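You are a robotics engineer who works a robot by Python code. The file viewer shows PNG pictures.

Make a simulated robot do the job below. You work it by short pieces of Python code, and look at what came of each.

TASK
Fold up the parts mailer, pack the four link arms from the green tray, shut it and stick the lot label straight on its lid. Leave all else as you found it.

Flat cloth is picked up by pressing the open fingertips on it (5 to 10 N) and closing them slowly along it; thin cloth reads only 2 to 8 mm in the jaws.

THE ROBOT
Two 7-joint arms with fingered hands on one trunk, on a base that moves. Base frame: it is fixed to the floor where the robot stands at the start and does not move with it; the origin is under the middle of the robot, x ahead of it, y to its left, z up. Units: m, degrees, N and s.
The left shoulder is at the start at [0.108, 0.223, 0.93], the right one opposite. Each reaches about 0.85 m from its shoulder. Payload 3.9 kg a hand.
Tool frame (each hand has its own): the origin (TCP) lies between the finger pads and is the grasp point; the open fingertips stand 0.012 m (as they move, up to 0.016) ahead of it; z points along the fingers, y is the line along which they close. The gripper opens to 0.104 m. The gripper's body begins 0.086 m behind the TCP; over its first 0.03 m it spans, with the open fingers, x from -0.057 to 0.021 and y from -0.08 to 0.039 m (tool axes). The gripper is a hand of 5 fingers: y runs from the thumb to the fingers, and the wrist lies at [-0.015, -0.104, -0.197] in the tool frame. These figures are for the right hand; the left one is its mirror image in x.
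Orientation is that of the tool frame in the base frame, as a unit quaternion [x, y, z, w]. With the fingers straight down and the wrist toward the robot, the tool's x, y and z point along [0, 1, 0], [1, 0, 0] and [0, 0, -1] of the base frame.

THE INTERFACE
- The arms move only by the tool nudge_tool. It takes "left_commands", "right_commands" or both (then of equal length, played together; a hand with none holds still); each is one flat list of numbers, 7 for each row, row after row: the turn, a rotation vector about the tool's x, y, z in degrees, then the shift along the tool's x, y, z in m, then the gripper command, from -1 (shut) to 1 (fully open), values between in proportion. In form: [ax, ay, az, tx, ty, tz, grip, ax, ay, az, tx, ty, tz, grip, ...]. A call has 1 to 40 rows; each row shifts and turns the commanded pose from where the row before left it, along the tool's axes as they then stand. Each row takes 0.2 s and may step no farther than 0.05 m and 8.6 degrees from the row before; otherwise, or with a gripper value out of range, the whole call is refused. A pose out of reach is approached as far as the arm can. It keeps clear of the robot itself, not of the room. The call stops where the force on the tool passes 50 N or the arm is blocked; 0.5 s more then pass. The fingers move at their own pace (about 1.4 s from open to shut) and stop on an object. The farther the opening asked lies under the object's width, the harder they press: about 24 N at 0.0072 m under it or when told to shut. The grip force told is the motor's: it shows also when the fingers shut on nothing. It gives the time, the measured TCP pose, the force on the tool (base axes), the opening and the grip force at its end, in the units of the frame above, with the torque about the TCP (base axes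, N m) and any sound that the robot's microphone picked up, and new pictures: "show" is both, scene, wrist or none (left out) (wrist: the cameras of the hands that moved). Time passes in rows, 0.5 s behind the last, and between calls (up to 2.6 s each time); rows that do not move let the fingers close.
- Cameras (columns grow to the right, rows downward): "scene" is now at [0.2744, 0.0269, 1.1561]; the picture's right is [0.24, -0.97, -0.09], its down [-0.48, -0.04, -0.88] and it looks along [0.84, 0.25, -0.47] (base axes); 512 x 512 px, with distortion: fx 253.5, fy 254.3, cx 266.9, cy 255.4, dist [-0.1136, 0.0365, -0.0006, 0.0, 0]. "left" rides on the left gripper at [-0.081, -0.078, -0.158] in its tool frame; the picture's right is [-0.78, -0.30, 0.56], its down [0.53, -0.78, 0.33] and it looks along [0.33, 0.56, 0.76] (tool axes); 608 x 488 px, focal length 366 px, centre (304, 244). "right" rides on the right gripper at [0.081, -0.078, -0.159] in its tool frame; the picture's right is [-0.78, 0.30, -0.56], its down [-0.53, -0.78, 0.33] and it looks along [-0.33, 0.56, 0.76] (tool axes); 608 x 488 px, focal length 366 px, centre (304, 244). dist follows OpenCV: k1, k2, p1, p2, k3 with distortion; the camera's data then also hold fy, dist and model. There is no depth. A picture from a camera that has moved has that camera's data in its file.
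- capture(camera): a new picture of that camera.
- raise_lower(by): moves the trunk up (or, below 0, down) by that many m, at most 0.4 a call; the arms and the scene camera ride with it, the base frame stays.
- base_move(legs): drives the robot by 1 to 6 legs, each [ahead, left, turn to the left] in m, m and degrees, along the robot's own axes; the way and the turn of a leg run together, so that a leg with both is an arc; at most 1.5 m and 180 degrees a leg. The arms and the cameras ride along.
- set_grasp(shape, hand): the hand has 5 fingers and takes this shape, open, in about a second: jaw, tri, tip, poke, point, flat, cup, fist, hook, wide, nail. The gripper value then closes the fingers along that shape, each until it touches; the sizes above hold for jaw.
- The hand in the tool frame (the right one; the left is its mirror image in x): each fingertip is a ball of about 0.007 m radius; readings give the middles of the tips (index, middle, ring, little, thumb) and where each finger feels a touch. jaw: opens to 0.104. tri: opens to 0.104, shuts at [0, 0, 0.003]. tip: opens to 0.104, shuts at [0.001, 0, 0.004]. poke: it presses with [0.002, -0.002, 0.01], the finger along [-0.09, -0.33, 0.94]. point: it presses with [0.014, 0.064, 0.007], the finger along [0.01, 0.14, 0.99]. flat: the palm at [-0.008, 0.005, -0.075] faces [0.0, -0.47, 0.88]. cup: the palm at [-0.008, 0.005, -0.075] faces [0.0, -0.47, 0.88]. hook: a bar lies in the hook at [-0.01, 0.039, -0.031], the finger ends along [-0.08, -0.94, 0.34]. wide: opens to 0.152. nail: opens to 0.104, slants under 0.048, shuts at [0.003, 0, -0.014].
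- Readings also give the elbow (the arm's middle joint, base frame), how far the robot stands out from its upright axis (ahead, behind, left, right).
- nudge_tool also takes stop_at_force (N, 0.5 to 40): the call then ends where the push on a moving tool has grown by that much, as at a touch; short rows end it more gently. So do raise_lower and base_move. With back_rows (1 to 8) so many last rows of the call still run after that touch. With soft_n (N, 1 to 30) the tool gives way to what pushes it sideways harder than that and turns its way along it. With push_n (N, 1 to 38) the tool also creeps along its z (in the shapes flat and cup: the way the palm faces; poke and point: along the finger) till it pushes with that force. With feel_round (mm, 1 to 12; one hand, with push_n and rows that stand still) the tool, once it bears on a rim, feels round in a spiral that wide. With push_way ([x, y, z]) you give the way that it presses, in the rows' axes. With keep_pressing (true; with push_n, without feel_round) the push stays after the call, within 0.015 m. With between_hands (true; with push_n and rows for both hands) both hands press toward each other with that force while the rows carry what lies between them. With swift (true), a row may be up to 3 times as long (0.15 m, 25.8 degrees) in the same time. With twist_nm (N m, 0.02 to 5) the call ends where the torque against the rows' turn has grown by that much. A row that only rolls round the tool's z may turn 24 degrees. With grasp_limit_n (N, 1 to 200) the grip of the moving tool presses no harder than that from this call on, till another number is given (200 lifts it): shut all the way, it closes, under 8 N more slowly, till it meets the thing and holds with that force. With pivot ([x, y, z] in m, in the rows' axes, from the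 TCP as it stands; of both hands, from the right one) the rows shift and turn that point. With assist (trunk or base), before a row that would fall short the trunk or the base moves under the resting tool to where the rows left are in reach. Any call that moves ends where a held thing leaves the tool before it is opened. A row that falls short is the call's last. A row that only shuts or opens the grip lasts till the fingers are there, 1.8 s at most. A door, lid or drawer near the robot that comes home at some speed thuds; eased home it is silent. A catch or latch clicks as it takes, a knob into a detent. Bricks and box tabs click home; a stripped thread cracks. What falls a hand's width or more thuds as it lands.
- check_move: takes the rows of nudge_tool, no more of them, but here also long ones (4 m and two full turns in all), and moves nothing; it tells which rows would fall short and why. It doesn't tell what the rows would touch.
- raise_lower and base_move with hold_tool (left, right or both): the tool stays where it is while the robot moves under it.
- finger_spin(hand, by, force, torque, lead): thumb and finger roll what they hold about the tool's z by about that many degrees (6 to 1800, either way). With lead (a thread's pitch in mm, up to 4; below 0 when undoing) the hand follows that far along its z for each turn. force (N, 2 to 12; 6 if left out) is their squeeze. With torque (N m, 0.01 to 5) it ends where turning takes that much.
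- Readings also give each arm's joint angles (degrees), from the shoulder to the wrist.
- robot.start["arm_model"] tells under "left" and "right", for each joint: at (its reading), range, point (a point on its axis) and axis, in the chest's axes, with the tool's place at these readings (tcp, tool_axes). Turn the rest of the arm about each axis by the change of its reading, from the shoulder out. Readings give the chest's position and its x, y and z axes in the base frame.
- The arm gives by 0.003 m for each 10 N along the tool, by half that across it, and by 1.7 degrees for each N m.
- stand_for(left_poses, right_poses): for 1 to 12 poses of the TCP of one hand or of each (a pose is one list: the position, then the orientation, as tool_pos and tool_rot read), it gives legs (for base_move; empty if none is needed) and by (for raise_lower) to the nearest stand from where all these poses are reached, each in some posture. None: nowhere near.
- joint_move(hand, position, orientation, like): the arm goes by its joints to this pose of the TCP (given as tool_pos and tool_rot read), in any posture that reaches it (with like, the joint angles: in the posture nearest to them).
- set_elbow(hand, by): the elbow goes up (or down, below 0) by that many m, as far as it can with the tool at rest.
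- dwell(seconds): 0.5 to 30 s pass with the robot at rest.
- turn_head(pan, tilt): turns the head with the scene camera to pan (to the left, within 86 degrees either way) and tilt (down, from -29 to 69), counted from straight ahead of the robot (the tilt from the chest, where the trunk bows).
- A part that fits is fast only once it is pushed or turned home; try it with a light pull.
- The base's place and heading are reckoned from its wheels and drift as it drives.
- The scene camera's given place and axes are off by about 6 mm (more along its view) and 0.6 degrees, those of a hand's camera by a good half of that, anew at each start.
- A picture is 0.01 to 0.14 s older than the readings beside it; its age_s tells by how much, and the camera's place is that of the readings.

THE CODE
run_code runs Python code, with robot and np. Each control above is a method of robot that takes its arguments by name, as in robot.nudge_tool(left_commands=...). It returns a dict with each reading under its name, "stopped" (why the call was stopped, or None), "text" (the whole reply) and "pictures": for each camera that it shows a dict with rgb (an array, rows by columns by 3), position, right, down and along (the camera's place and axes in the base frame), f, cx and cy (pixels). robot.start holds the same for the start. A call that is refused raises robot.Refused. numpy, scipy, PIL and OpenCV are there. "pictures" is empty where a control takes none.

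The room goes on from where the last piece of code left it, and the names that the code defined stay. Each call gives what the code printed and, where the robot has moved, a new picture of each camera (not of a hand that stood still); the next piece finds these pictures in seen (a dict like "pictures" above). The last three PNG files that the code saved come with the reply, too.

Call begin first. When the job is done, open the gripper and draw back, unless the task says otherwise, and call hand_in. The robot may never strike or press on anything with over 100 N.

Request:
begin()

```text
The code runs in /workdir/runs/start0.
clock: 0.0
left_tool_pos: [0.4685, 0.3776, 1.1511]
left_tool_rot: [0.707, 0.707, 0.0, 0.0]
left_contact_force: [0.3, 0.1, 0.6]
left_torque: [0.0, 0.03, -0.03]
left_gripper_width: 0.1038
left_finger_force: 0.2
left_shape: jaw
left_fingertips: [[-0.0063, 0.0585, 0.0024], [0.0115, 0.0592, 0.0034], [0.028, 0.0605, 0.0002], [0.0432, 0.058, -0.0182], [-0.0003, -0.059, 0.0027]]
left_joint angles: [161.2, 55.0, -77.2, 76.7, 92.6, -115.3, 23.1]
left_elbow: [0.2309, 0.4822, 1.0907]
right_tool_pos: [0.4309, -0.0682, 1.116]
right_tool_rot: [0.707, 0.707, -0.001, 0.0]
right_contact_force: [-0.5, -0.4, -0.4]
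right_torque: [0.05, -0.05, 0.0]
right_gripper_width: 0.1036
right_finger_force: 0.0
right_shape: jaw
right_fingertips: [[0.0063, 0.0582, 0.0033], [-0.0112, 0.0584, 0.0038], [-0.0281, 0.0588, 0.0003], [-0.0427, 0.0569, -0.0197], [-0.0007, -0.0591, 0.0017]]
right_joint angles: [154.3, 24.1, -67.0, 93.2, 98.7, -115.3, 72.5]
right_elbow: [0.3213, -0.3408, 1.1514]
trunk travel left (down, up): [-0.075, 0.316]
robot x, y, heading: [-0.0002, 0.0044, -0.0]
stands out: [0.544, 0.452, 0.55, 0.413]
chest position: [0.0736, 0.0018, 0.9428]
chest axes: [[0.9376, -0.0004, -0.3476], [0.0, 1.0, -0.0013], [0.3476, 0.0012, 0.9376]]
head pan, tilt: [15.0, 8.5]
at 0 s; pictures: scene, right, left
```

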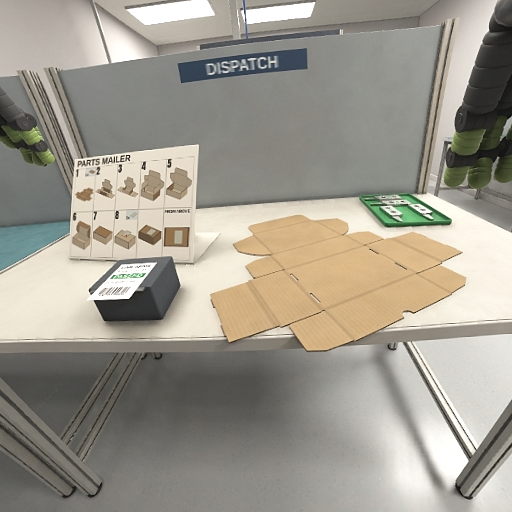

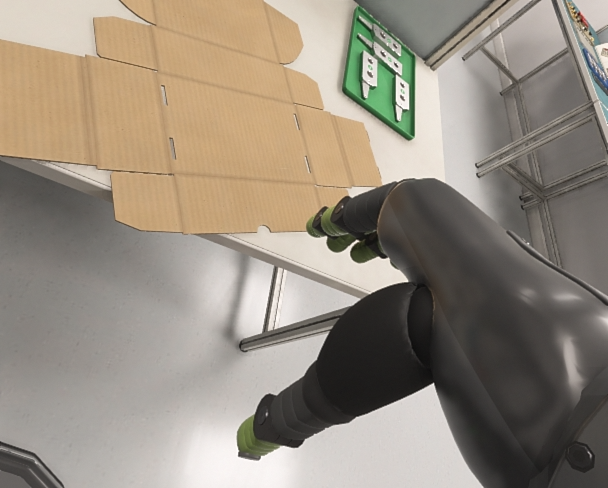

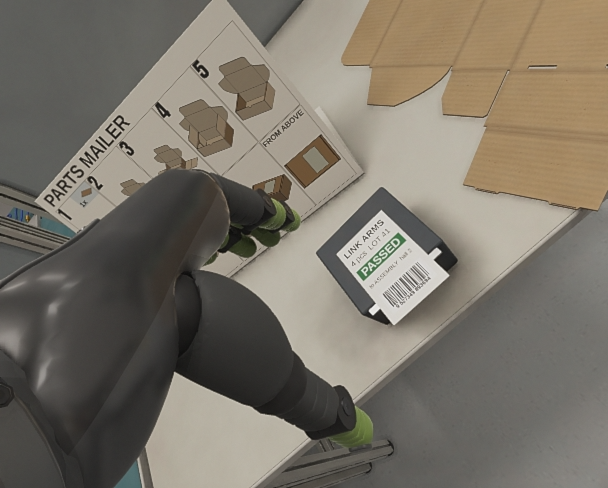

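```python
import numpy as np, cv2, json
from PIL import Image
s=robot.start
print(s.keys())
for k,v in s['pictures'].items():
    print(k,{a:(b if a!='rgb' else b.shape) for a,b in v.items()})
print(s['arm_model'])
def crop(p,x0,y0,x1,y1,sc,name):
    im=Image.fromarray(p['rgb'] if isinstance(p,dict) else p).crop((x0,y0,x1,y1)).resize((int((x1-x0)*sc),int((y1-y0)*sc)),Image.LANCZOS); im.save(name)
crop(s['pictures']['scene'],55,135,235,275,6,'a.png')
crop(s['pictures']['scene'],190,180,480,360,4,'b.png')
```

```text
dict_keys(['stopped', 'text', 'clock', 'left_tool_pos', 'left_tool_rot', 'left_contact_force', 'left_torque', 'left_gripper_width', 'left_finger_force', 'left_shape', 'left_fingertips', 'left_joint angles', 'left_elbow', 'right_tool_pos', 'right_tool_rot', 'right_contact_force', 'right_torque', 'right_gripper_width', 'right_finger_force', 'right_shape', 'right_fingertips', 'right_joint angles', 'right_elbow', 'trunk travel left (down, up)', 'robot x, y, heading', 'stands out', 'chest position', 'chest axes', 'head pan, tilt', 'pictures', 'arm_model'])
scene {'position': array([0.2744, 0.0269, 1.1561]), 'right': array([ 0.2422, -0.9662, -0.0886]), 'down': array([-0.4778, -0.0393, -0.8776]), 'along': array([ 0.8444,  0.2549, -0.4711]), 'f': 253.5, 'cx': 266.9, 'cy': 255.4, 'fy': 254.3, 'dist': array([-0.1136,  0.0365, -0.0006,  0.    ,  0.    ]), 'model': 'radial', 'age_s': 0.096, 'rgb': (512, 512, 3)}
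right {'position': array([0.3525, 0.0111, 1.2744]), 'right': array([ 0.2959, -0.7754,  0.5578]), 'down': array([-0.7767, -0.5352, -0.332 ]), 'along': array([ 0.556 , -0.335 , -0.7607]), 'f': 366.5, 'cx': 304.0, 'cy': 244.0, 'age_s': 0.094, 'rgb': (488, 608, 3)}
left {'position': array([0.3899, 0.2968, 1.3107]), 'right': array([-0.2975, -0.7759, -0.5562]), 'down': array([-0.7772,  0.5352, -0.3308]), 'along': array([ 0.5544,  0.3338, -0.7623]), 'f': 366.5, 'cx': 304.0, 'cy': 244.0, 'age_s': 0.107, 'rgb': (488, 608, 3)}
{'left': {'at': [161.22, 55.02, -77.25, 76.67, 92.57, -115.32, 23.13], 'range': [[-66.0, 170.0], [-23.0, 147.0], [-147.0, 147.0], [2.0, 144.0], [-164.0, 164.0], [-115.0, 115.0], [-172.0, 172.0]], 'point': [[0.0375, 0.1524, 0.0002], [0.0375, 0.2219, 0.0003], [0.0554, 0.3024, 0.0538], [0.0983, 0.4789, 0.1951], [0.1101, 0.463, 0.2919], [0.1281, 0.3897, 0.4832], [0.1744, 0.3897, 0.4536]], 'axis': [[0.0004, -1.0, -0.0012], [-0.9475, -0.0008, 0.3196], [-0.1829, -0.8188, -0.5442], [0.982, -0.1259, -0.1406], [-0.0874, 0.3563, -0.9303], [-0.211, -0.9193, -0.3322], [-0.8426, -0.0012, 0.5385]], 'slides': [False, False, False, False, False, False, False], 'tcp': [0.2948, 0.375, 0.3348], 'tool_axes': [[-0.0005, 1.0, 0.0013], [0.9372, 0.0, 0.3489], [0.3489, 0.0014, -0.9372]]}, 'right': {'at': [154.33, 24.08, -67.02, 93.22, 98.7, -115.27, 72.46], 'range': [[-66.0, 170.0], [-23.0, 147.0], [-147.0, 147.0], [2.0, 144.0], [-164.0, 164.0], [-115.0, 115.0], [-172.0, 172.0]], 'point': [[0.0376, -0.1547, -0.0001], [0.0377, -0.2242, -0.0002], [0.0763, -0.2644, 0.0807], [0.1628, -0.3414, 0.2797], [0.1499, -0.2652, 0.3413], [0.1061, -0.0881, 0.4361], [0.1525, -0.088, 0.4065]], 'axis': [[0.0004, -1.0, -0.0012], [0.9024, 0.0009, -0.4309], [0.3936, -0.4089, 0.8234], [-0.8993, -0.3571, 0.2526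], [-0.2126, 0.8615, 0.4611], [0.5139, -0.3028, 0.8026], [0.8423, 0.0009, -0.539]], 'slides': [False, False, False, False, False, False, False], 'tcp': [0.2728, -0.0728, 0.2876], 'tool_axes': [[0.0001, 1.0, 0.0017], [0.9374, -0.0007, 0.3483], [0.3483, 0.0016, -0.9374]]}}
at 0 s; pictures: a.png, b.png
```

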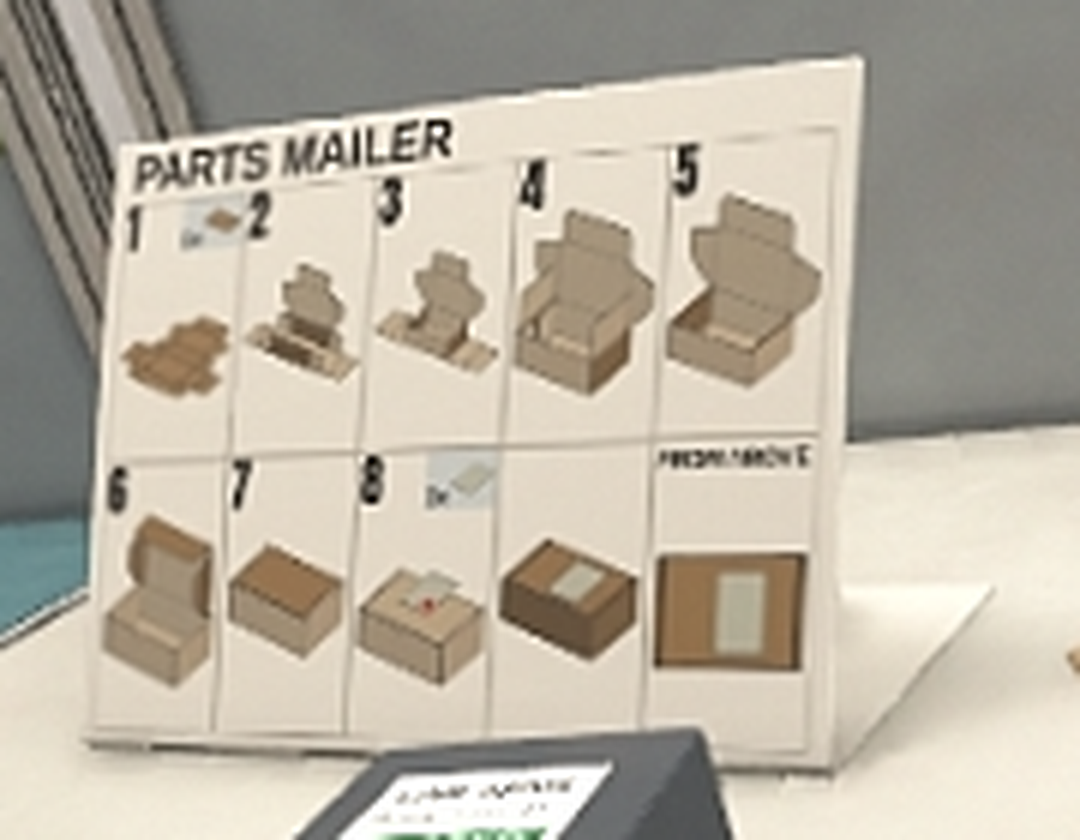

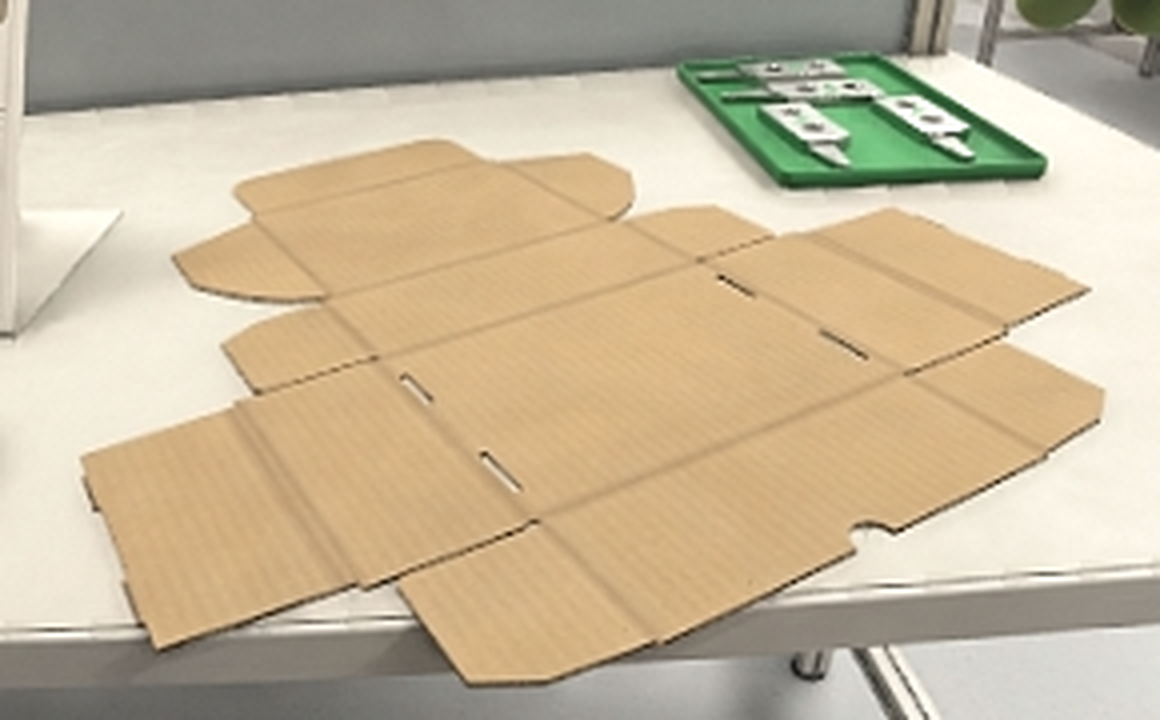

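```python
from scipy.spatial.transform import Rotation as Rot
np.set_printoptions(precision=4,suppress=True,linewidth=160)
def ray(p,u,v):
    if 'dist' in p and p['dist'] is not None:
        K=np.array([[p['f'],0,p['cx']],[0,p.get('fy',p['f']),p['cy']],[0,0,1]])
        x,y=cv2.undistortPointsIter(np.array([[[u,v]]],float),K,np.array(p['dist'],float),None,None,(3,50,1e-9))[0,0]
    else:
        x=(u-p['cx'])/p['f']; y=(v-p['cy'])/p['f']
    d=np.array(p['along'])+x*np.array(p['right'])+y*np.array(p['down'])
    return np.array(p['position']),d/np.linalg.norm(d)
def proj(p,P):
    P=np.atleast_2d(np.array(P,float))-p['position']
    z=P@p['along']; x=P@p['right']/z; y=P@p['down']/z
    if 'dist' in p:
        k1,k2,p1,p2,k3=p['dist']; r2=x*x+y*y; g=1+k1*r2+k2*r2*r2+k3*r2**3
        x,y=x*g+2*p1*x*y+p2*(r2+2*x*x), y*g+p1*(r2+2*y*y)+2*p2*x*y
    return np.stack([p['cx']+p['f']*x,p['cy']+p.get('fy',p['f'])*y],1)
def onz(p,u,v,z):
    o,d=ray(p,u,v); return o+d*(z-o[2])/d[2]
def tri(obs):
    A=np.zeros((3,3));b=np.zeros(3);rs=[]
    for p,u,v in obs:
        o,d=ray(p,u,v);M=np.eye(3)-np.outer(d,d);A+=M;b+=M@o;rs.append((o,M))
    X=np.linalg.solve(A,b)
    return X,[round(float(np.linalg.norm(M@(X-o))),4) for o,M in rs]
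P0=s['pictures']
crop(P0['right'],0,0,460,260,3,'a.png')
crop(P0['left'],308,0,608,240,4,'b.png')
sc=lambda x,y:(P0['scene'],190+x/4-.5,180+y/4-.5)
print(tri([sc(535,521),(P0['right'],172,174)]))
print(tri([sc(905,374),(P0['right'],316,186)]))
print(tri([sc(378,357),(P0['right'],158,71),(P0['left'],509,70)]))
print(tri([sc(700,260),(P0['right'],293,103)]))
```

```text
(array([0.6396, 0.0369, 0.8434]), [0.0035, 0.0035])
(array([ 0.7838, -0.1571,  0.8429]), [0.0042, 0.0042])
(array([0.7552, 0.1277, 0.8608]), [0.0081, 0.0031, 0.006])
(array([ 0.9105, -0.0562,  0.8461]), [0.0025, 0.0025])
at 0 s; pictures: a.png, b.png
```

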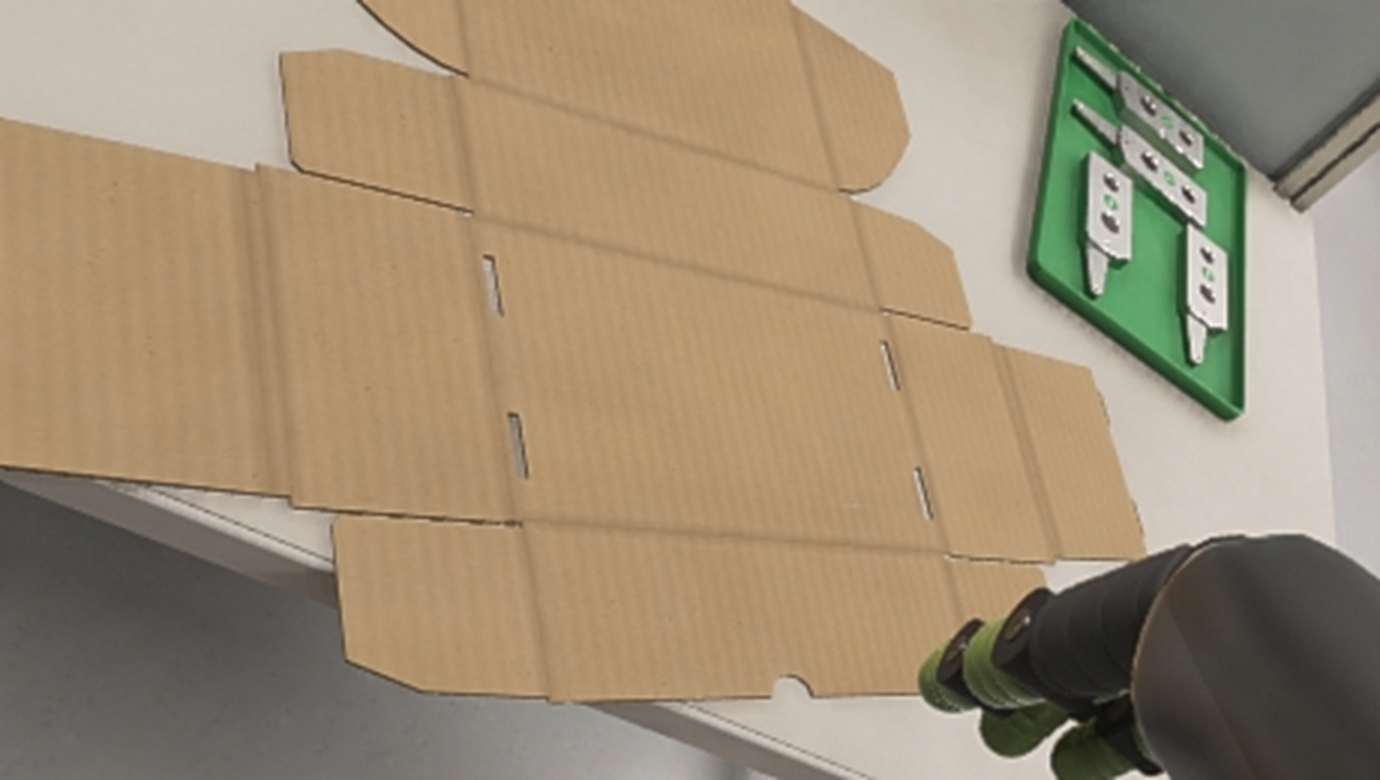

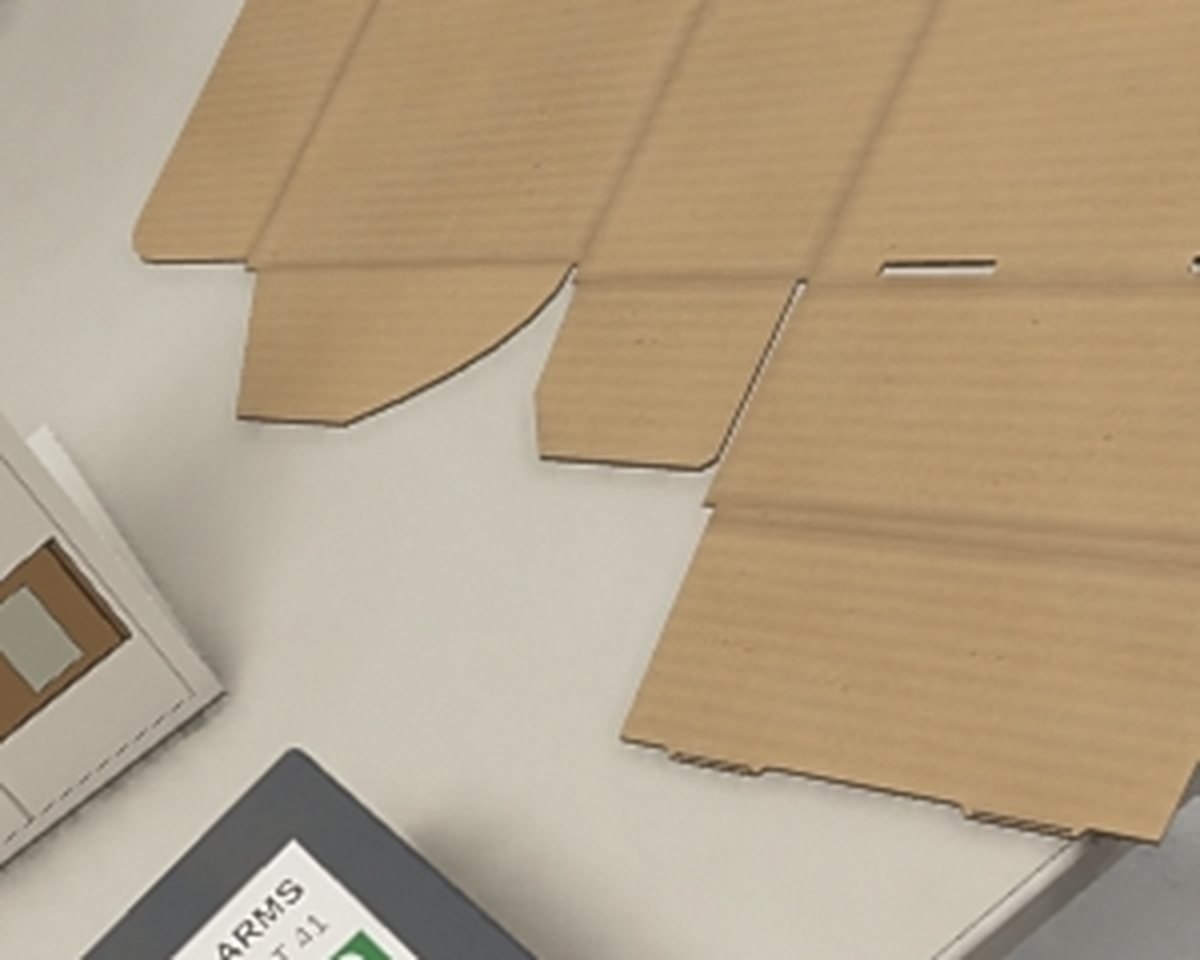

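```python
from PIL import ImageDraw
def ortho(p,z,x0,x1,y0,y1,res=0.001,name=None,grid=0.1,frame=None):
    # image: up=+x, right=-y  (in frame (origin2d,yaw) if given)
    xs=np.arange(x1,x0,-res); ys=np.arange(y1,y0,-res)
    X,Y=np.meshgrid(xs,ys,indexing='ij')
    Pw=np.stack([X.ravel(),Y.ravel(),np.full(X.size,z)],1)
    if frame is not None:
        Pw=Pw@frame[1].T+frame[0]
    uv=proj(p,Pw); bad=((Pw-p['position'])@p['along'])<0.02
    uv[bad]=-10
    im=cv2.remap(p['rgb'],uv[:,0].reshape(X.shape).astype('f4'),uv[:,1].reshape(X.shape).astype('f4'),cv2.INTER_CUBIC)
    I=Image.fromarray(im); d=ImageDraw.Draw(I)
    if grid:
        for x in np.arange(np.ceil(x0/grid),x1/grid)*grid:
            r=(x1-x)/res; d.line([0,r,I.width,r],fill=(255,0,0),width=1); d.text((2,r),'%.2f'%x,fill=(255,255,0))
        for y in np.arange(np.ceil(y0/grid),y1/grid)*grid:
            c=(y1-y)/res; d.line([c,0,c,I.height],fill=(255,0,0),width=1); d.text((c+2,2),'%.2f'%y,fill=(255,255,0))
    if name: I.save(name)
    return I
ortho(P0['scene'],0.85,0.3,1.4,-0.6,0.8,0.0012,'a.png')
ortho(P0['right'],0.85,0.3,1.4,-0.6,0.8,0.0012,'b.png')
ortho(P0['left'],0.85,0.3,1.4,-0.6,0.8,0.0012,'c.png')
```

```text
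at 0 s; pictures: a.png, b.png, c.png
```

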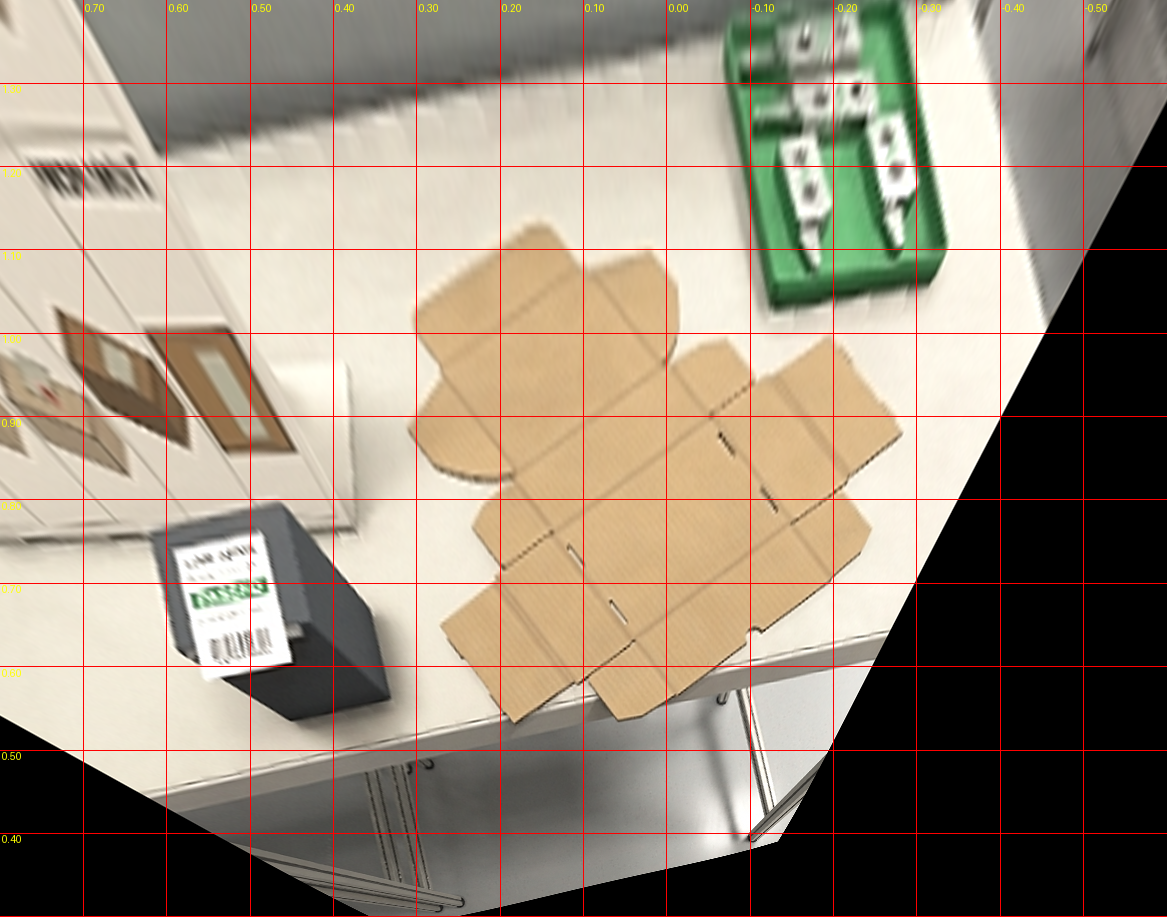

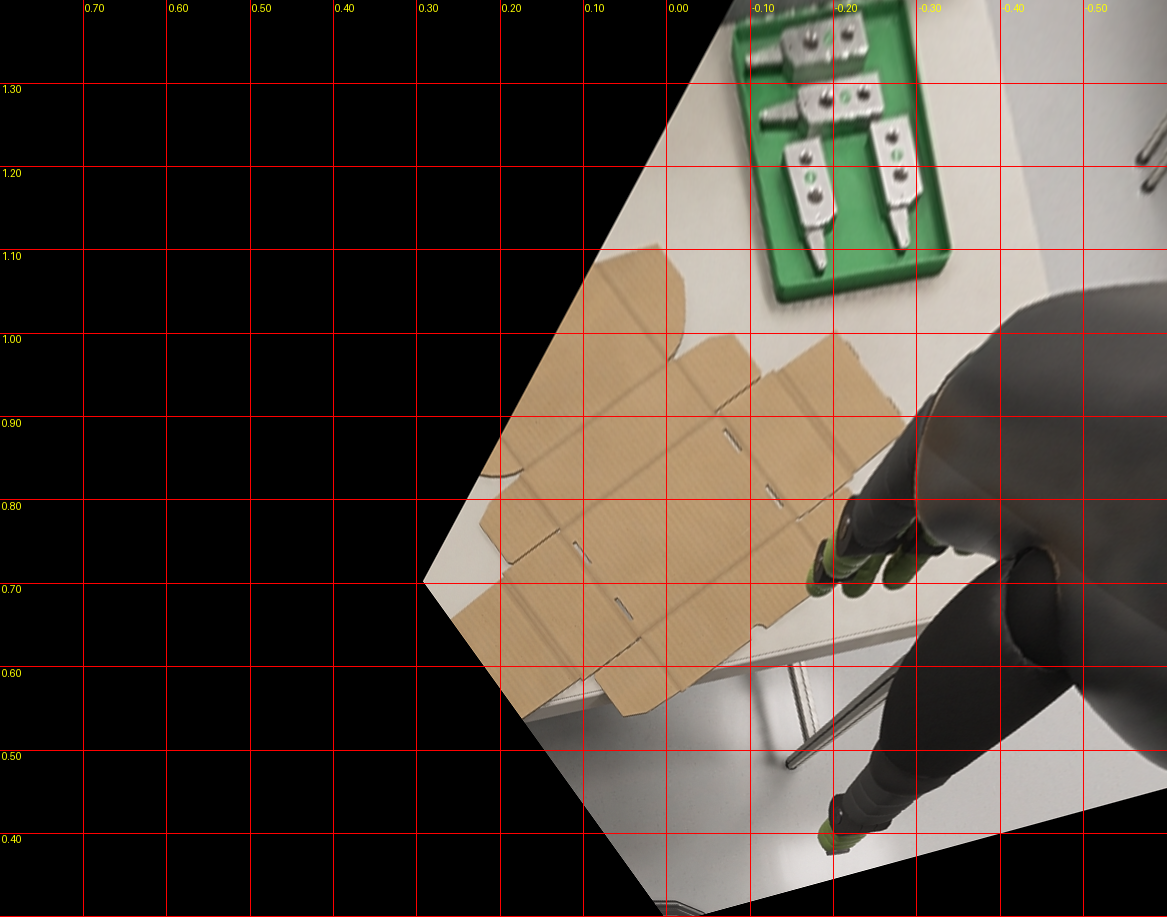

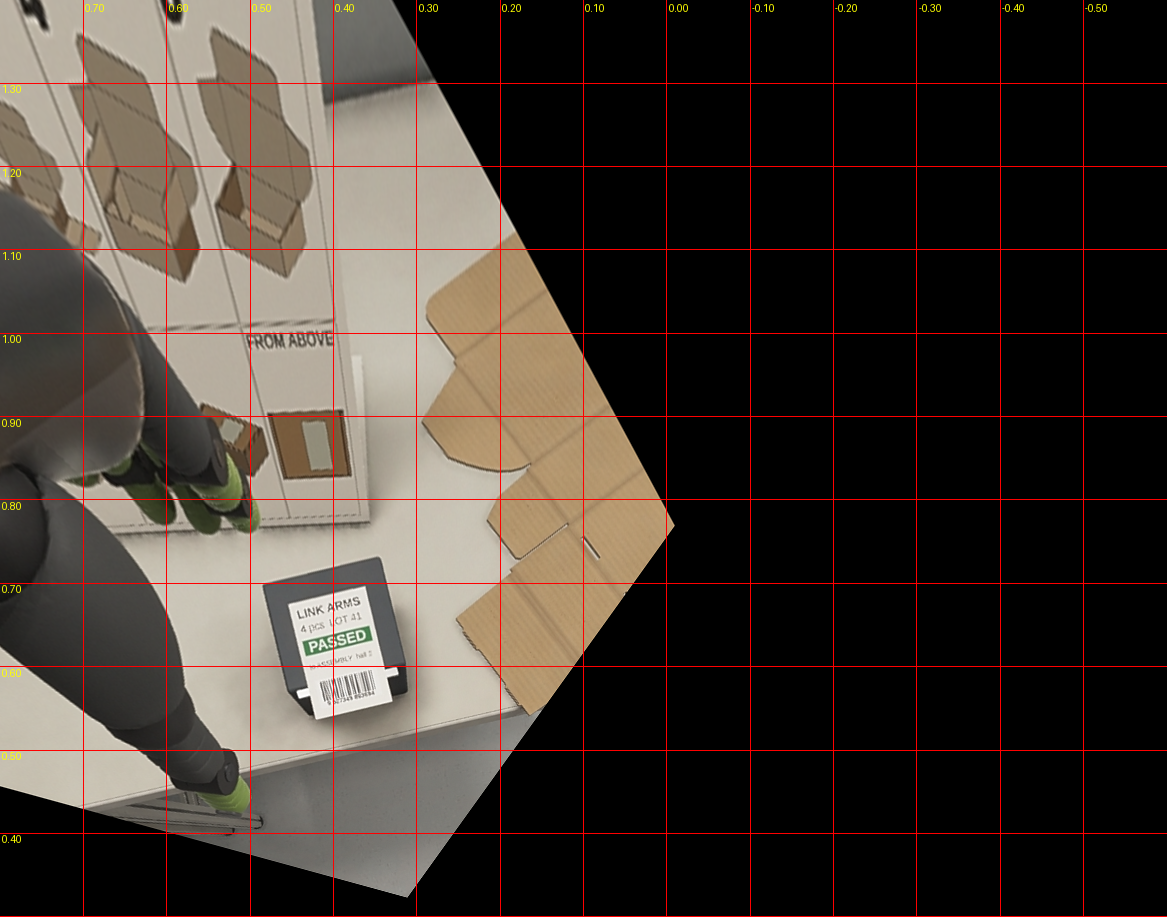

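```python
S={}
G={'left':1.0,'right':1.0}
def upd(r):
    for k,v in r.items():
        if k!='pictures': S[k]=v
    return r
upd(s)
def pose(h):
    return np.array(S[h+'_tool_pos'],float),Rot.from_quat(S[h+'_tool_rot']).as_matrix()
def unit(v):
    v=np.array(v,float); return v/np.linalg.norm(v)
def RA(ax,deg): return Rot.from_rotvec(unit(ax)*np.radians(deg)).as_matrix()
def Rz(d): return RA([0,0,1],d)
def Ryz(y,z):
    z=unit(z); y=np.array(y,float); y=unit(y-z*(y@z)); return np.stack([np.cross(y,z),y,z],1)
def quat(R): return Rot.from_matrix(R).as_quat().tolist()
def ang(Ra,Rb): return np.degrees(Rot.from_matrix(Ra.T@Rb).magnitude())
def interp(a,b,n):
    rv=Rot.from_matrix(a[1].T@b[1]).as_rotvec()
    return [(a[0]+(b[0]-a[0])*t,a[1]@Rot.from_rotvec(rv*t).as_matrix()) for t in np.arange(1,n+1)/n]
def nsteps(a,b,step,astep): return max(1,int(np.ceil(np.linalg.norm(b[0]-a[0])/step-1e-6)),int(np.ceil(ang(a[1],b[1])/astep-1e-6)))
def torows(start,poses,g):
    out=[];p,R=start
    gs=g if hasattr(g,'__len__') else [g]*len(poses)
    for (q,Q),gg in zip(poses,gs):
        out+= list(np.degrees(Rot.from_matrix(R.T@Q).as_rotvec()))+list(R.T@(q-p))+[gg]
        p,R=q,Q
    return [float(x) for x in out]
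r=robot.check_move(left_commands=torows(pose('left'),interp(pose('left'),(np.array([0.40,0.55,1.15]),RA([0,1,0],-15)@pose('left')[1]),8),1))
print(r['text'])
r=upd(robot.nudge_tool(left_commands=torows(pose('left'),interp(pose('left'),(np.array([0.46,0.58,1.17]),RA([0,1,0],-15)@pose('left')[1]),8),1),show='wrist'))
print(r['text'])
```

```text
every row is in reach
left fingertips at the last pose, as now bent (base frame): [[0.455, 0.543, 1.164], [0.456, 0.56, 1.163], [0.456, 0.577, 1.167], [0.448, 0.592, 1.185], [0.342, 0.549, 1.134]]
clock: 2.9
left_tool_pos: [0.4591, 0.5778, 1.1711]
left_tool_rot: [0.702, 0.701, 0.091, 0.091]
left_contact_force: [0.1, 0.0, 0.1]
left_torque: [-0.03, 0.01, -0.03]
left_gripper_width: 0.1038
left_finger_force: 0.1
left_shape: jaw
left_fingertips: [[-0.0063, 0.0585, 0.0024], [0.0115, 0.0592, 0.0034], [0.028, 0.0605, 0.0002], [0.0432, 0.058, -0.0182], [-0.0003, -0.059, 0.0027]]
left_joint angles: [164.4, 63.2, -71.2, 51.9, 77.7, -106.8, -12.9]
left_elbow: [0.1987, 0.5059, 1.0663]
right_tool_pos: [0.4309, -0.0683, 1.116]
right_tool_rot: [0.707, 0.707, -0.002, -0.001]
right_contact_force: [-0.1, 0.2, 0.2]
right_torque: [-0.04, 0.0, 0.02]
right_gripper_width: 0.1036
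right_finger_force: 0.0
right_shape: jaw
right_fingertips: [[0.0063, 0.0582, 0.0033], [-0.0112, 0.0584, 0.0038], [-0.0281, 0.0588, 0.0003], [-0.0427, 0.0569, -0.0197], [-0.0007, -0.0591, 0.0017]]
right_joint angles: [154.3, 24.2, -67.0, 93.2, 98.7, -115.3, 72.4]
right_elbow: [0.3238, -0.3405, 1.1477]
left joints allow a turn about the tool's z of: [30.0, -60.0]
trunk travel left (down, up): [-0.075, 0.316]
robot x, y, heading: [-0.0002, 0.0044, -0.0]
stands out: [0.53, 0.452, 0.641, 0.412]
chest position: [0.0734, 0.0023, 0.9427]
chest axes: [[0.9376, -0.0006, -0.3476], [0.0, 1.0, -0.0018], [0.3476, 0.0016, 0.9376]]
head pan, tilt: [15.0, 8.5]
at 3 s; pictures: scene, left
```

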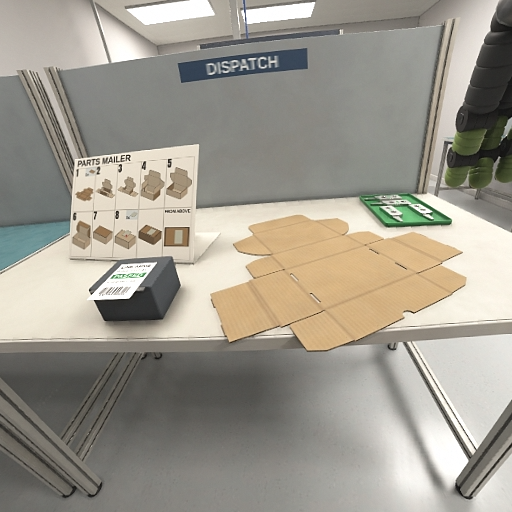

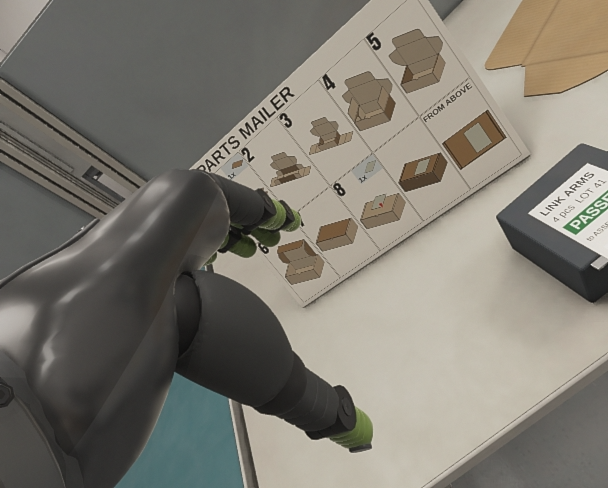

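```python
def brief(r,hs=('left','right')):
    o='t=%.0f stop=%s'%(r['clock'],r['stopped'])
    for h in hs:
        o+='\n  %s p=%s F=%s w=%.4f ff=%.1f'%(h[0],np.array(r[h+'_tool_pos']),r[h+'_contact_force'],r[h+'_gripper_width'],r[h+'_finger_force'])
    known=('clock','left_tool','right_tool','left_contact_force','right_contact_force','left_torque','right_torque','left_gripper','right_gripper','left_finger_force','right_finger_force','left_shape','right_shape','left_fingertips','right_fingertips','left_joint','right_joint','left_elbow','right_elbow','trunk travel','robot x','stands out','chest','head pan','left joints allow','right joints allow')
    for l in r['text'].split('\n'):
        if not l.startswith(known): o+='\n  | '+l
    print(o)
tgt=(np.array([0.62,0.60,1.03]),RA([0,1,0],-38)@Ryz([1,0,0],[0,0,-1]))
rows=torows(pose('left'),interp(pose('left'),tgt,8),1)
print(robot.check_move(left_commands=rows)['text'])
A=s['pictures']['left'];B=seen['left']
print(tri([(A,365,173),(B,530,156)]),tri([(B,304,307),(s['pictures']['scene'],68,259)]),tri([(A,36,200),(s['pictures']['scene'],75,159)]))
```

```text
every row is in reach
left fingertips at the last pose, as now bent (base frame): [[0.667, 0.596, 1.065], [0.668, 0.613, 1.064], [0.667, 0.63, 1.068], [0.653, 0.645, 1.081], [0.574, 0.601, 0.993]]
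(array([0.7622, 0.3542, 0.8621]), [0.0004, 0.0004]) (array([0.7223, 0.7651, 0.874 ]), [0.0074, 0.0074]) (array([0.8769, 0.7747, 1.1287]), [0.0057, 0.0057])
at 3 s; pictures: scene
```

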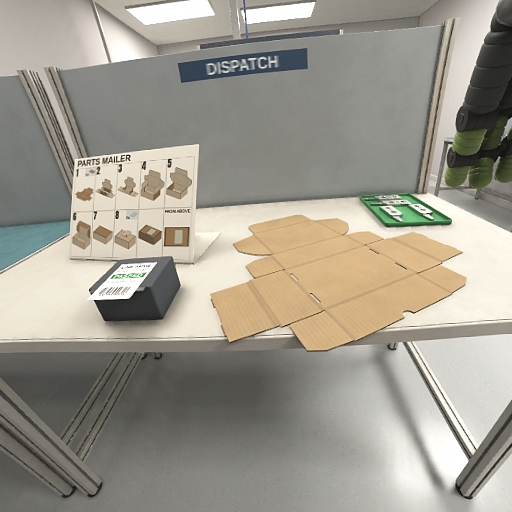

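```python
tgt=(np.array([0.64,0.64,1.03]),RA([0,1,0],-38)@Ryz([1,0,0],[0,0,-1]))
rows=torows(pose('left'),interp(pose('left'),tgt,10),1)
r=upd(robot.nudge_tool(left_commands=rows,show='wrist')); brief(r)
pc=r['pictures']['left']
o=np.array([0.7622,0.3542,0.8621]); ey=unit(np.array([0.7223,0.7651,0.8621])-o); ex=np.array([0.8769,0.7747,1.1287])-np.array([0.7223,0.7651,0.874]); ex=unit(ex-ey*(ex@ey))
Fc=(o,np.stack([ex,ey,np.cross(ex,ey)],1))
ortho(pc,0,-0.02,0.32,-0.02,0.44,0.0003,'a.png',grid=0,frame=Fc)
```

```text
t=5 stop=None
  l p=[0.638  0.6422 1.0303] F=[0.3, -0.3, -0.3] w=0.1038 ff=0.1
  r p=[ 0.4305 -0.0683  1.1162] F=[-0.9, -0.3, -0.5] w=0.1036 ff=0.2
at 5 s; pictures: scene, left, a.png
```

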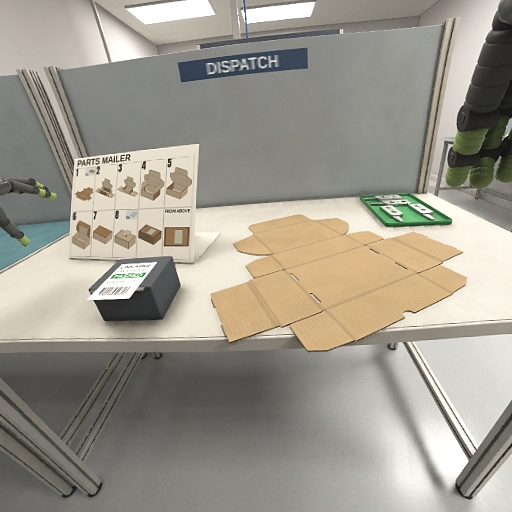

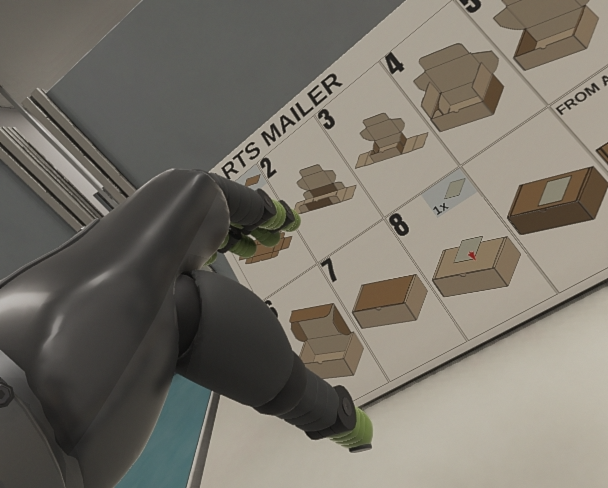

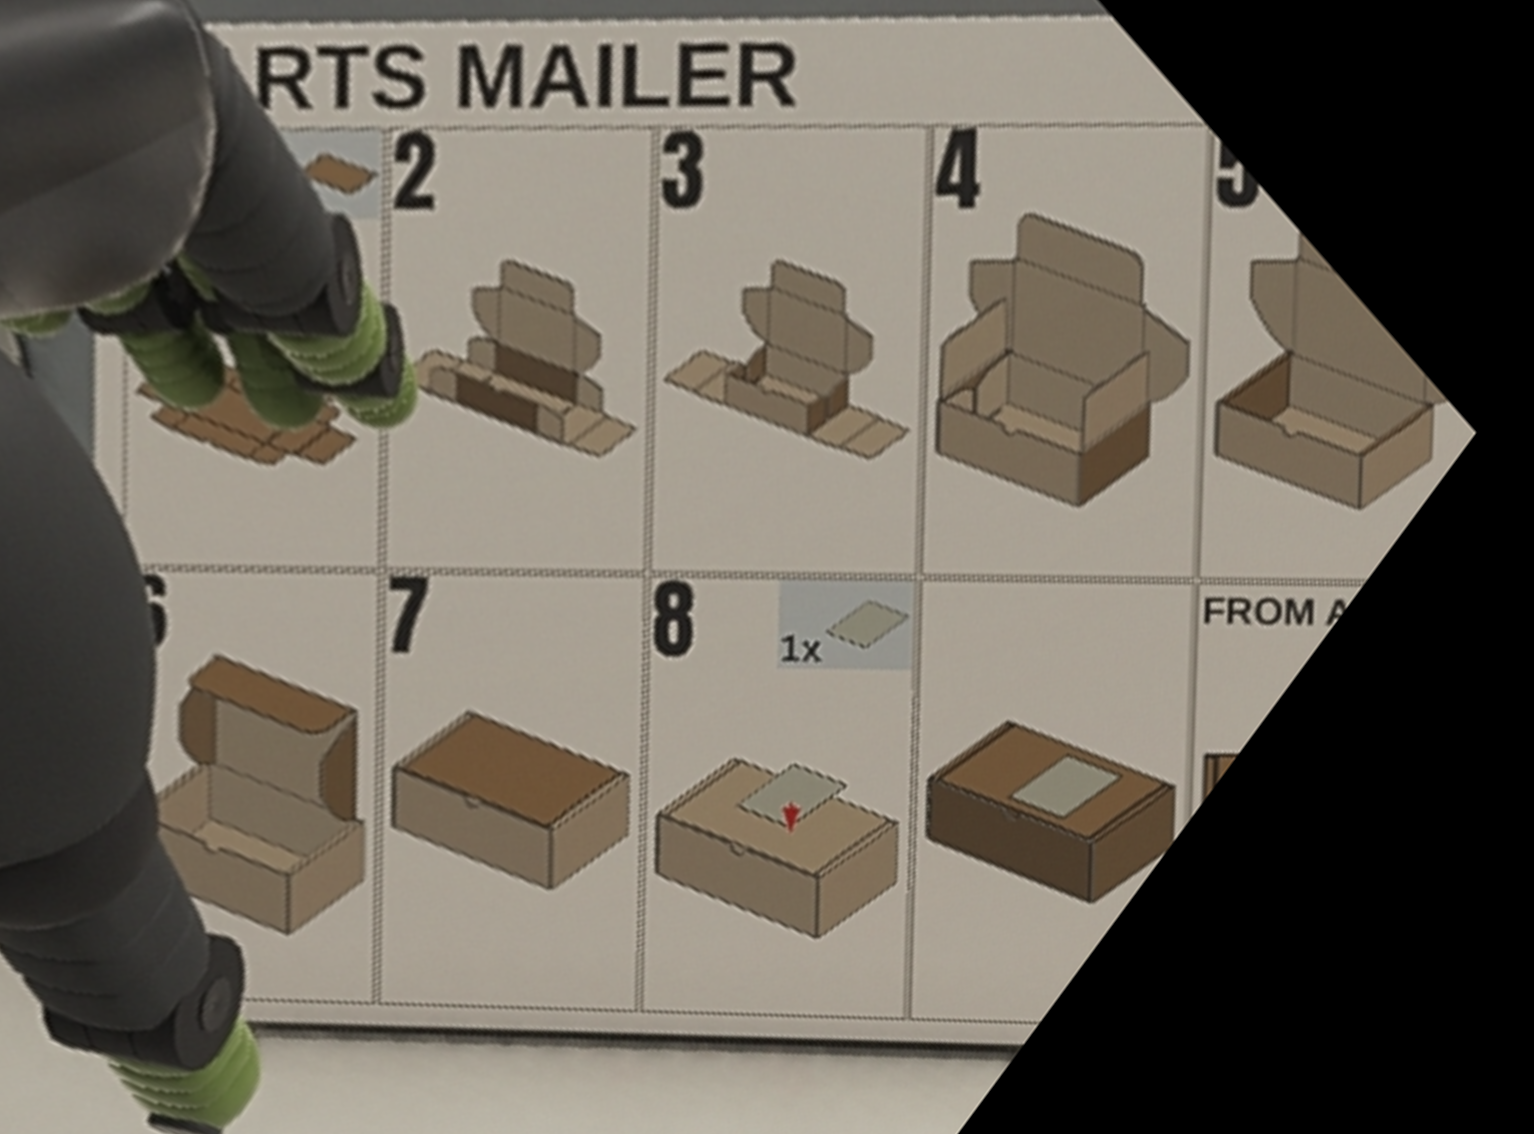

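```python
def go(h,p=None,R=None,g=None,step=0.03,astep=7,show='none',via=(),q=False,**kw):
    st=pose(h); cur=st; poses=[]
    for w in list(via)+[(p,R)]:
        w=(np.array(cur[0] if w[0] is None else w[0],float),cur[1] if w[1] is None else w[1])
        poses+=interp(cur,w,nsteps(cur,w,step,astep)); cur=w
    if g is not None: G[h]=g
    while poses:
        ch,poses=poses[:40],poses[40:]
        r=upd(getattr(robot,'nudge_tool')(**{h+'_commands':torows(st,ch,G[h])},show=show,**kw))
        st=ch[-1]
        if r['stopped']: break
    if not q:
        brief(r,(h,)); print('   err mm',(pose(h)[0]-cur[0])*1000,'deg %.1f'%ang(pose(h)[1],cur[1]))
    return r
r=go('left',[0.66,0.52,1.04],RA([0,1,0],-32)@Ryz([1,0,0],[0,0,-1]),show='wrist')
ortho(r['pictures']['left'],0,-0.02,0.32,-0.03,0.24,0.0003,'a.png',grid=0,frame=Fc)
```

```text
t=7 stop=None
  l p=[0.6622 0.517  1.0408] F=[0.0, -0.5, 0.0] w=0.1038 ff=0.1
   err mm [ 2.2 -3.   0.8] deg 0.3
at 7 s; pictures: scene, left, a.png
```

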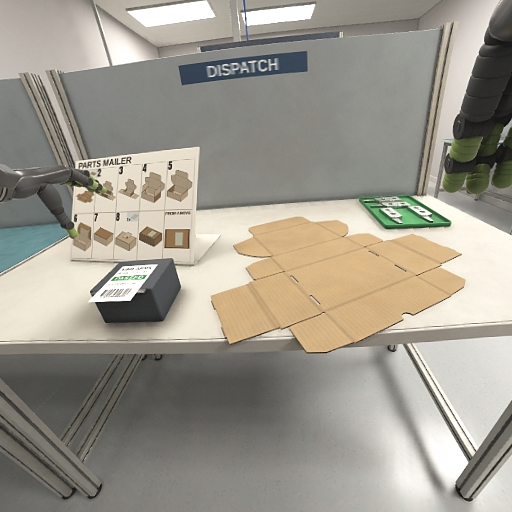

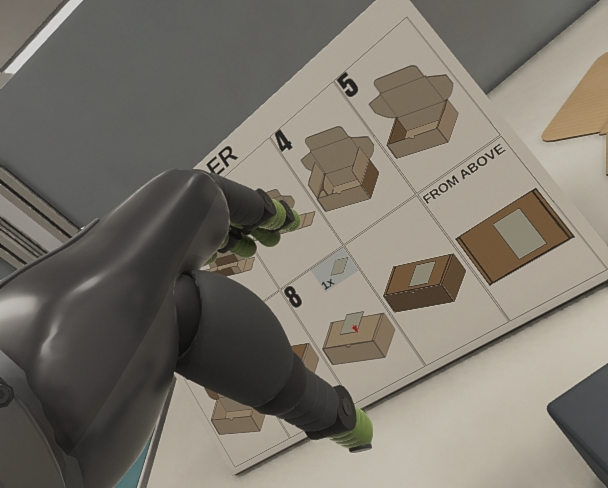

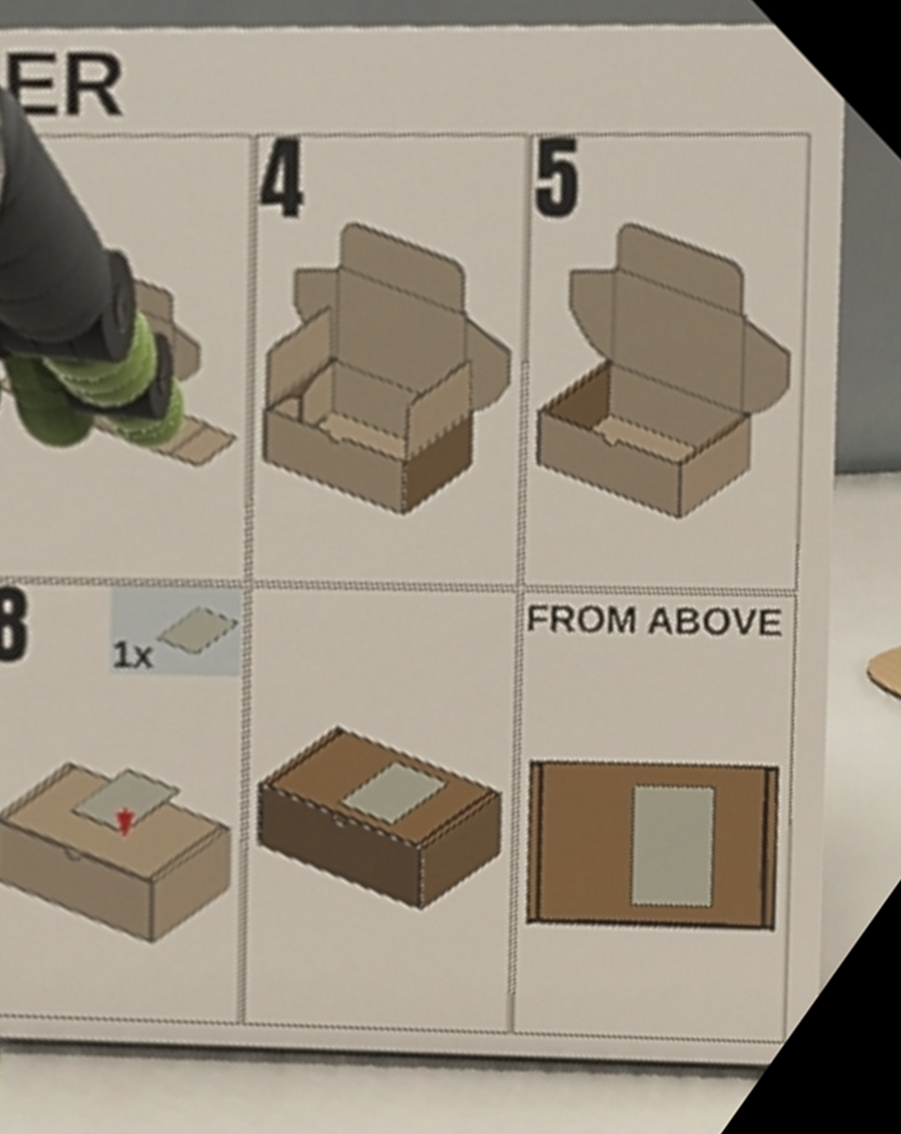

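```python
Rdown=Ryz([1,0,0],[0,0,-1])
go('left',[0.45,0.33,1.12],Rdown,via=[([0.58,0.5,1.12],None)])
go('right',[0.43,-0.28,1.12],Rdown)
r=upd(robot.raise_lower(by=0.25)); print(r['text'])
r=upd(robot.turn_head(pan=0,tilt=45)); print(r['pictures']['scene']['position'],r['pictures']['scene']['along'])
```

```text
t=10 stop=None
  l p=[0.4497 0.3341 1.1207] F=[0.5, -0.7, -0.6] w=0.1038 ff=0.1
   err mm [-0.3  4.1  0.7] deg 0.3
t=12 stop=None
  r p=[ 0.4292 -0.2838  1.1216] F=[0.5, -0.4, -1.1] w=0.1036 ff=0.1
   err mm [-0.8 -3.8  1.6] deg 0.3
clock: 16.1
left_tool_pos: [0.4494, 0.3324, 1.3696]
left_tool_rot: [0.708, 0.706, -0.001, 0.002]
left_contact_force: [-0.1, -0.3, -0.6]
left_torque: [-0.01, -0.02, 0.0]
left_gripper_width: 0.1038
left_finger_force: 0.0
left_shape: jaw
left_fingertips: [[-0.0063, 0.0585, 0.0024], [0.0115, 0.0592, 0.0034], [0.028, 0.0605, 0.0002], [0.0432, 0.058, -0.0182], [-0.0003, -0.059, 0.0027]]
left_joint angles: [116.0, 48.9, -53.8, 82.0, 77.6, -115.1, 27.8]
left_elbow: [0.216, 0.4594, 1.3158]
right_tool_pos: [0.4284, -0.283, 1.3706]
right_tool_rot: [0.708, 0.707, 0.001, 0.001]
right_contact_force: [-0.5, 0.7, 0.4]
right_torque: [0.03, -0.02, -0.04]
right_gripper_width: 0.1036
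right_finger_force: 0.0
right_shape: jaw
right_fingertips: [[0.0063, 0.0582, 0.0033], [-0.0112, 0.0584, 0.0038], [-0.0281, 0.0588, 0.0003], [-0.0427, 0.0569, -0.0197], [-0.0007, -0.0591, 0.0017]]
right_joint angles: [119.5, 47.3, -58.1, 88.6, 82.9, -115.1, 38.2]
right_elbow: [0.2139, -0.4495, 1.327]
trunk travel left (down, up): [-0.325, 0.066]
robot x, y, heading: [-0.0002, 0.0044, -0.0]
stands out: [0.525, 0.353, 0.536, 0.53]
chest position: [-0.0238, -0.0002, 1.2083]
chest axes: [[0.9998, 0.0, -0.0194], [0.0, 1.0, -0.0002], [0.0194, 0.0002, 0.9998]]
head pan, tilt: [15.0, 8.5]
[0.0859 0.0001 1.4168] [ 0.6944 -0.0007 -0.7196]
at 18 s; pictures: scene, right, left
```

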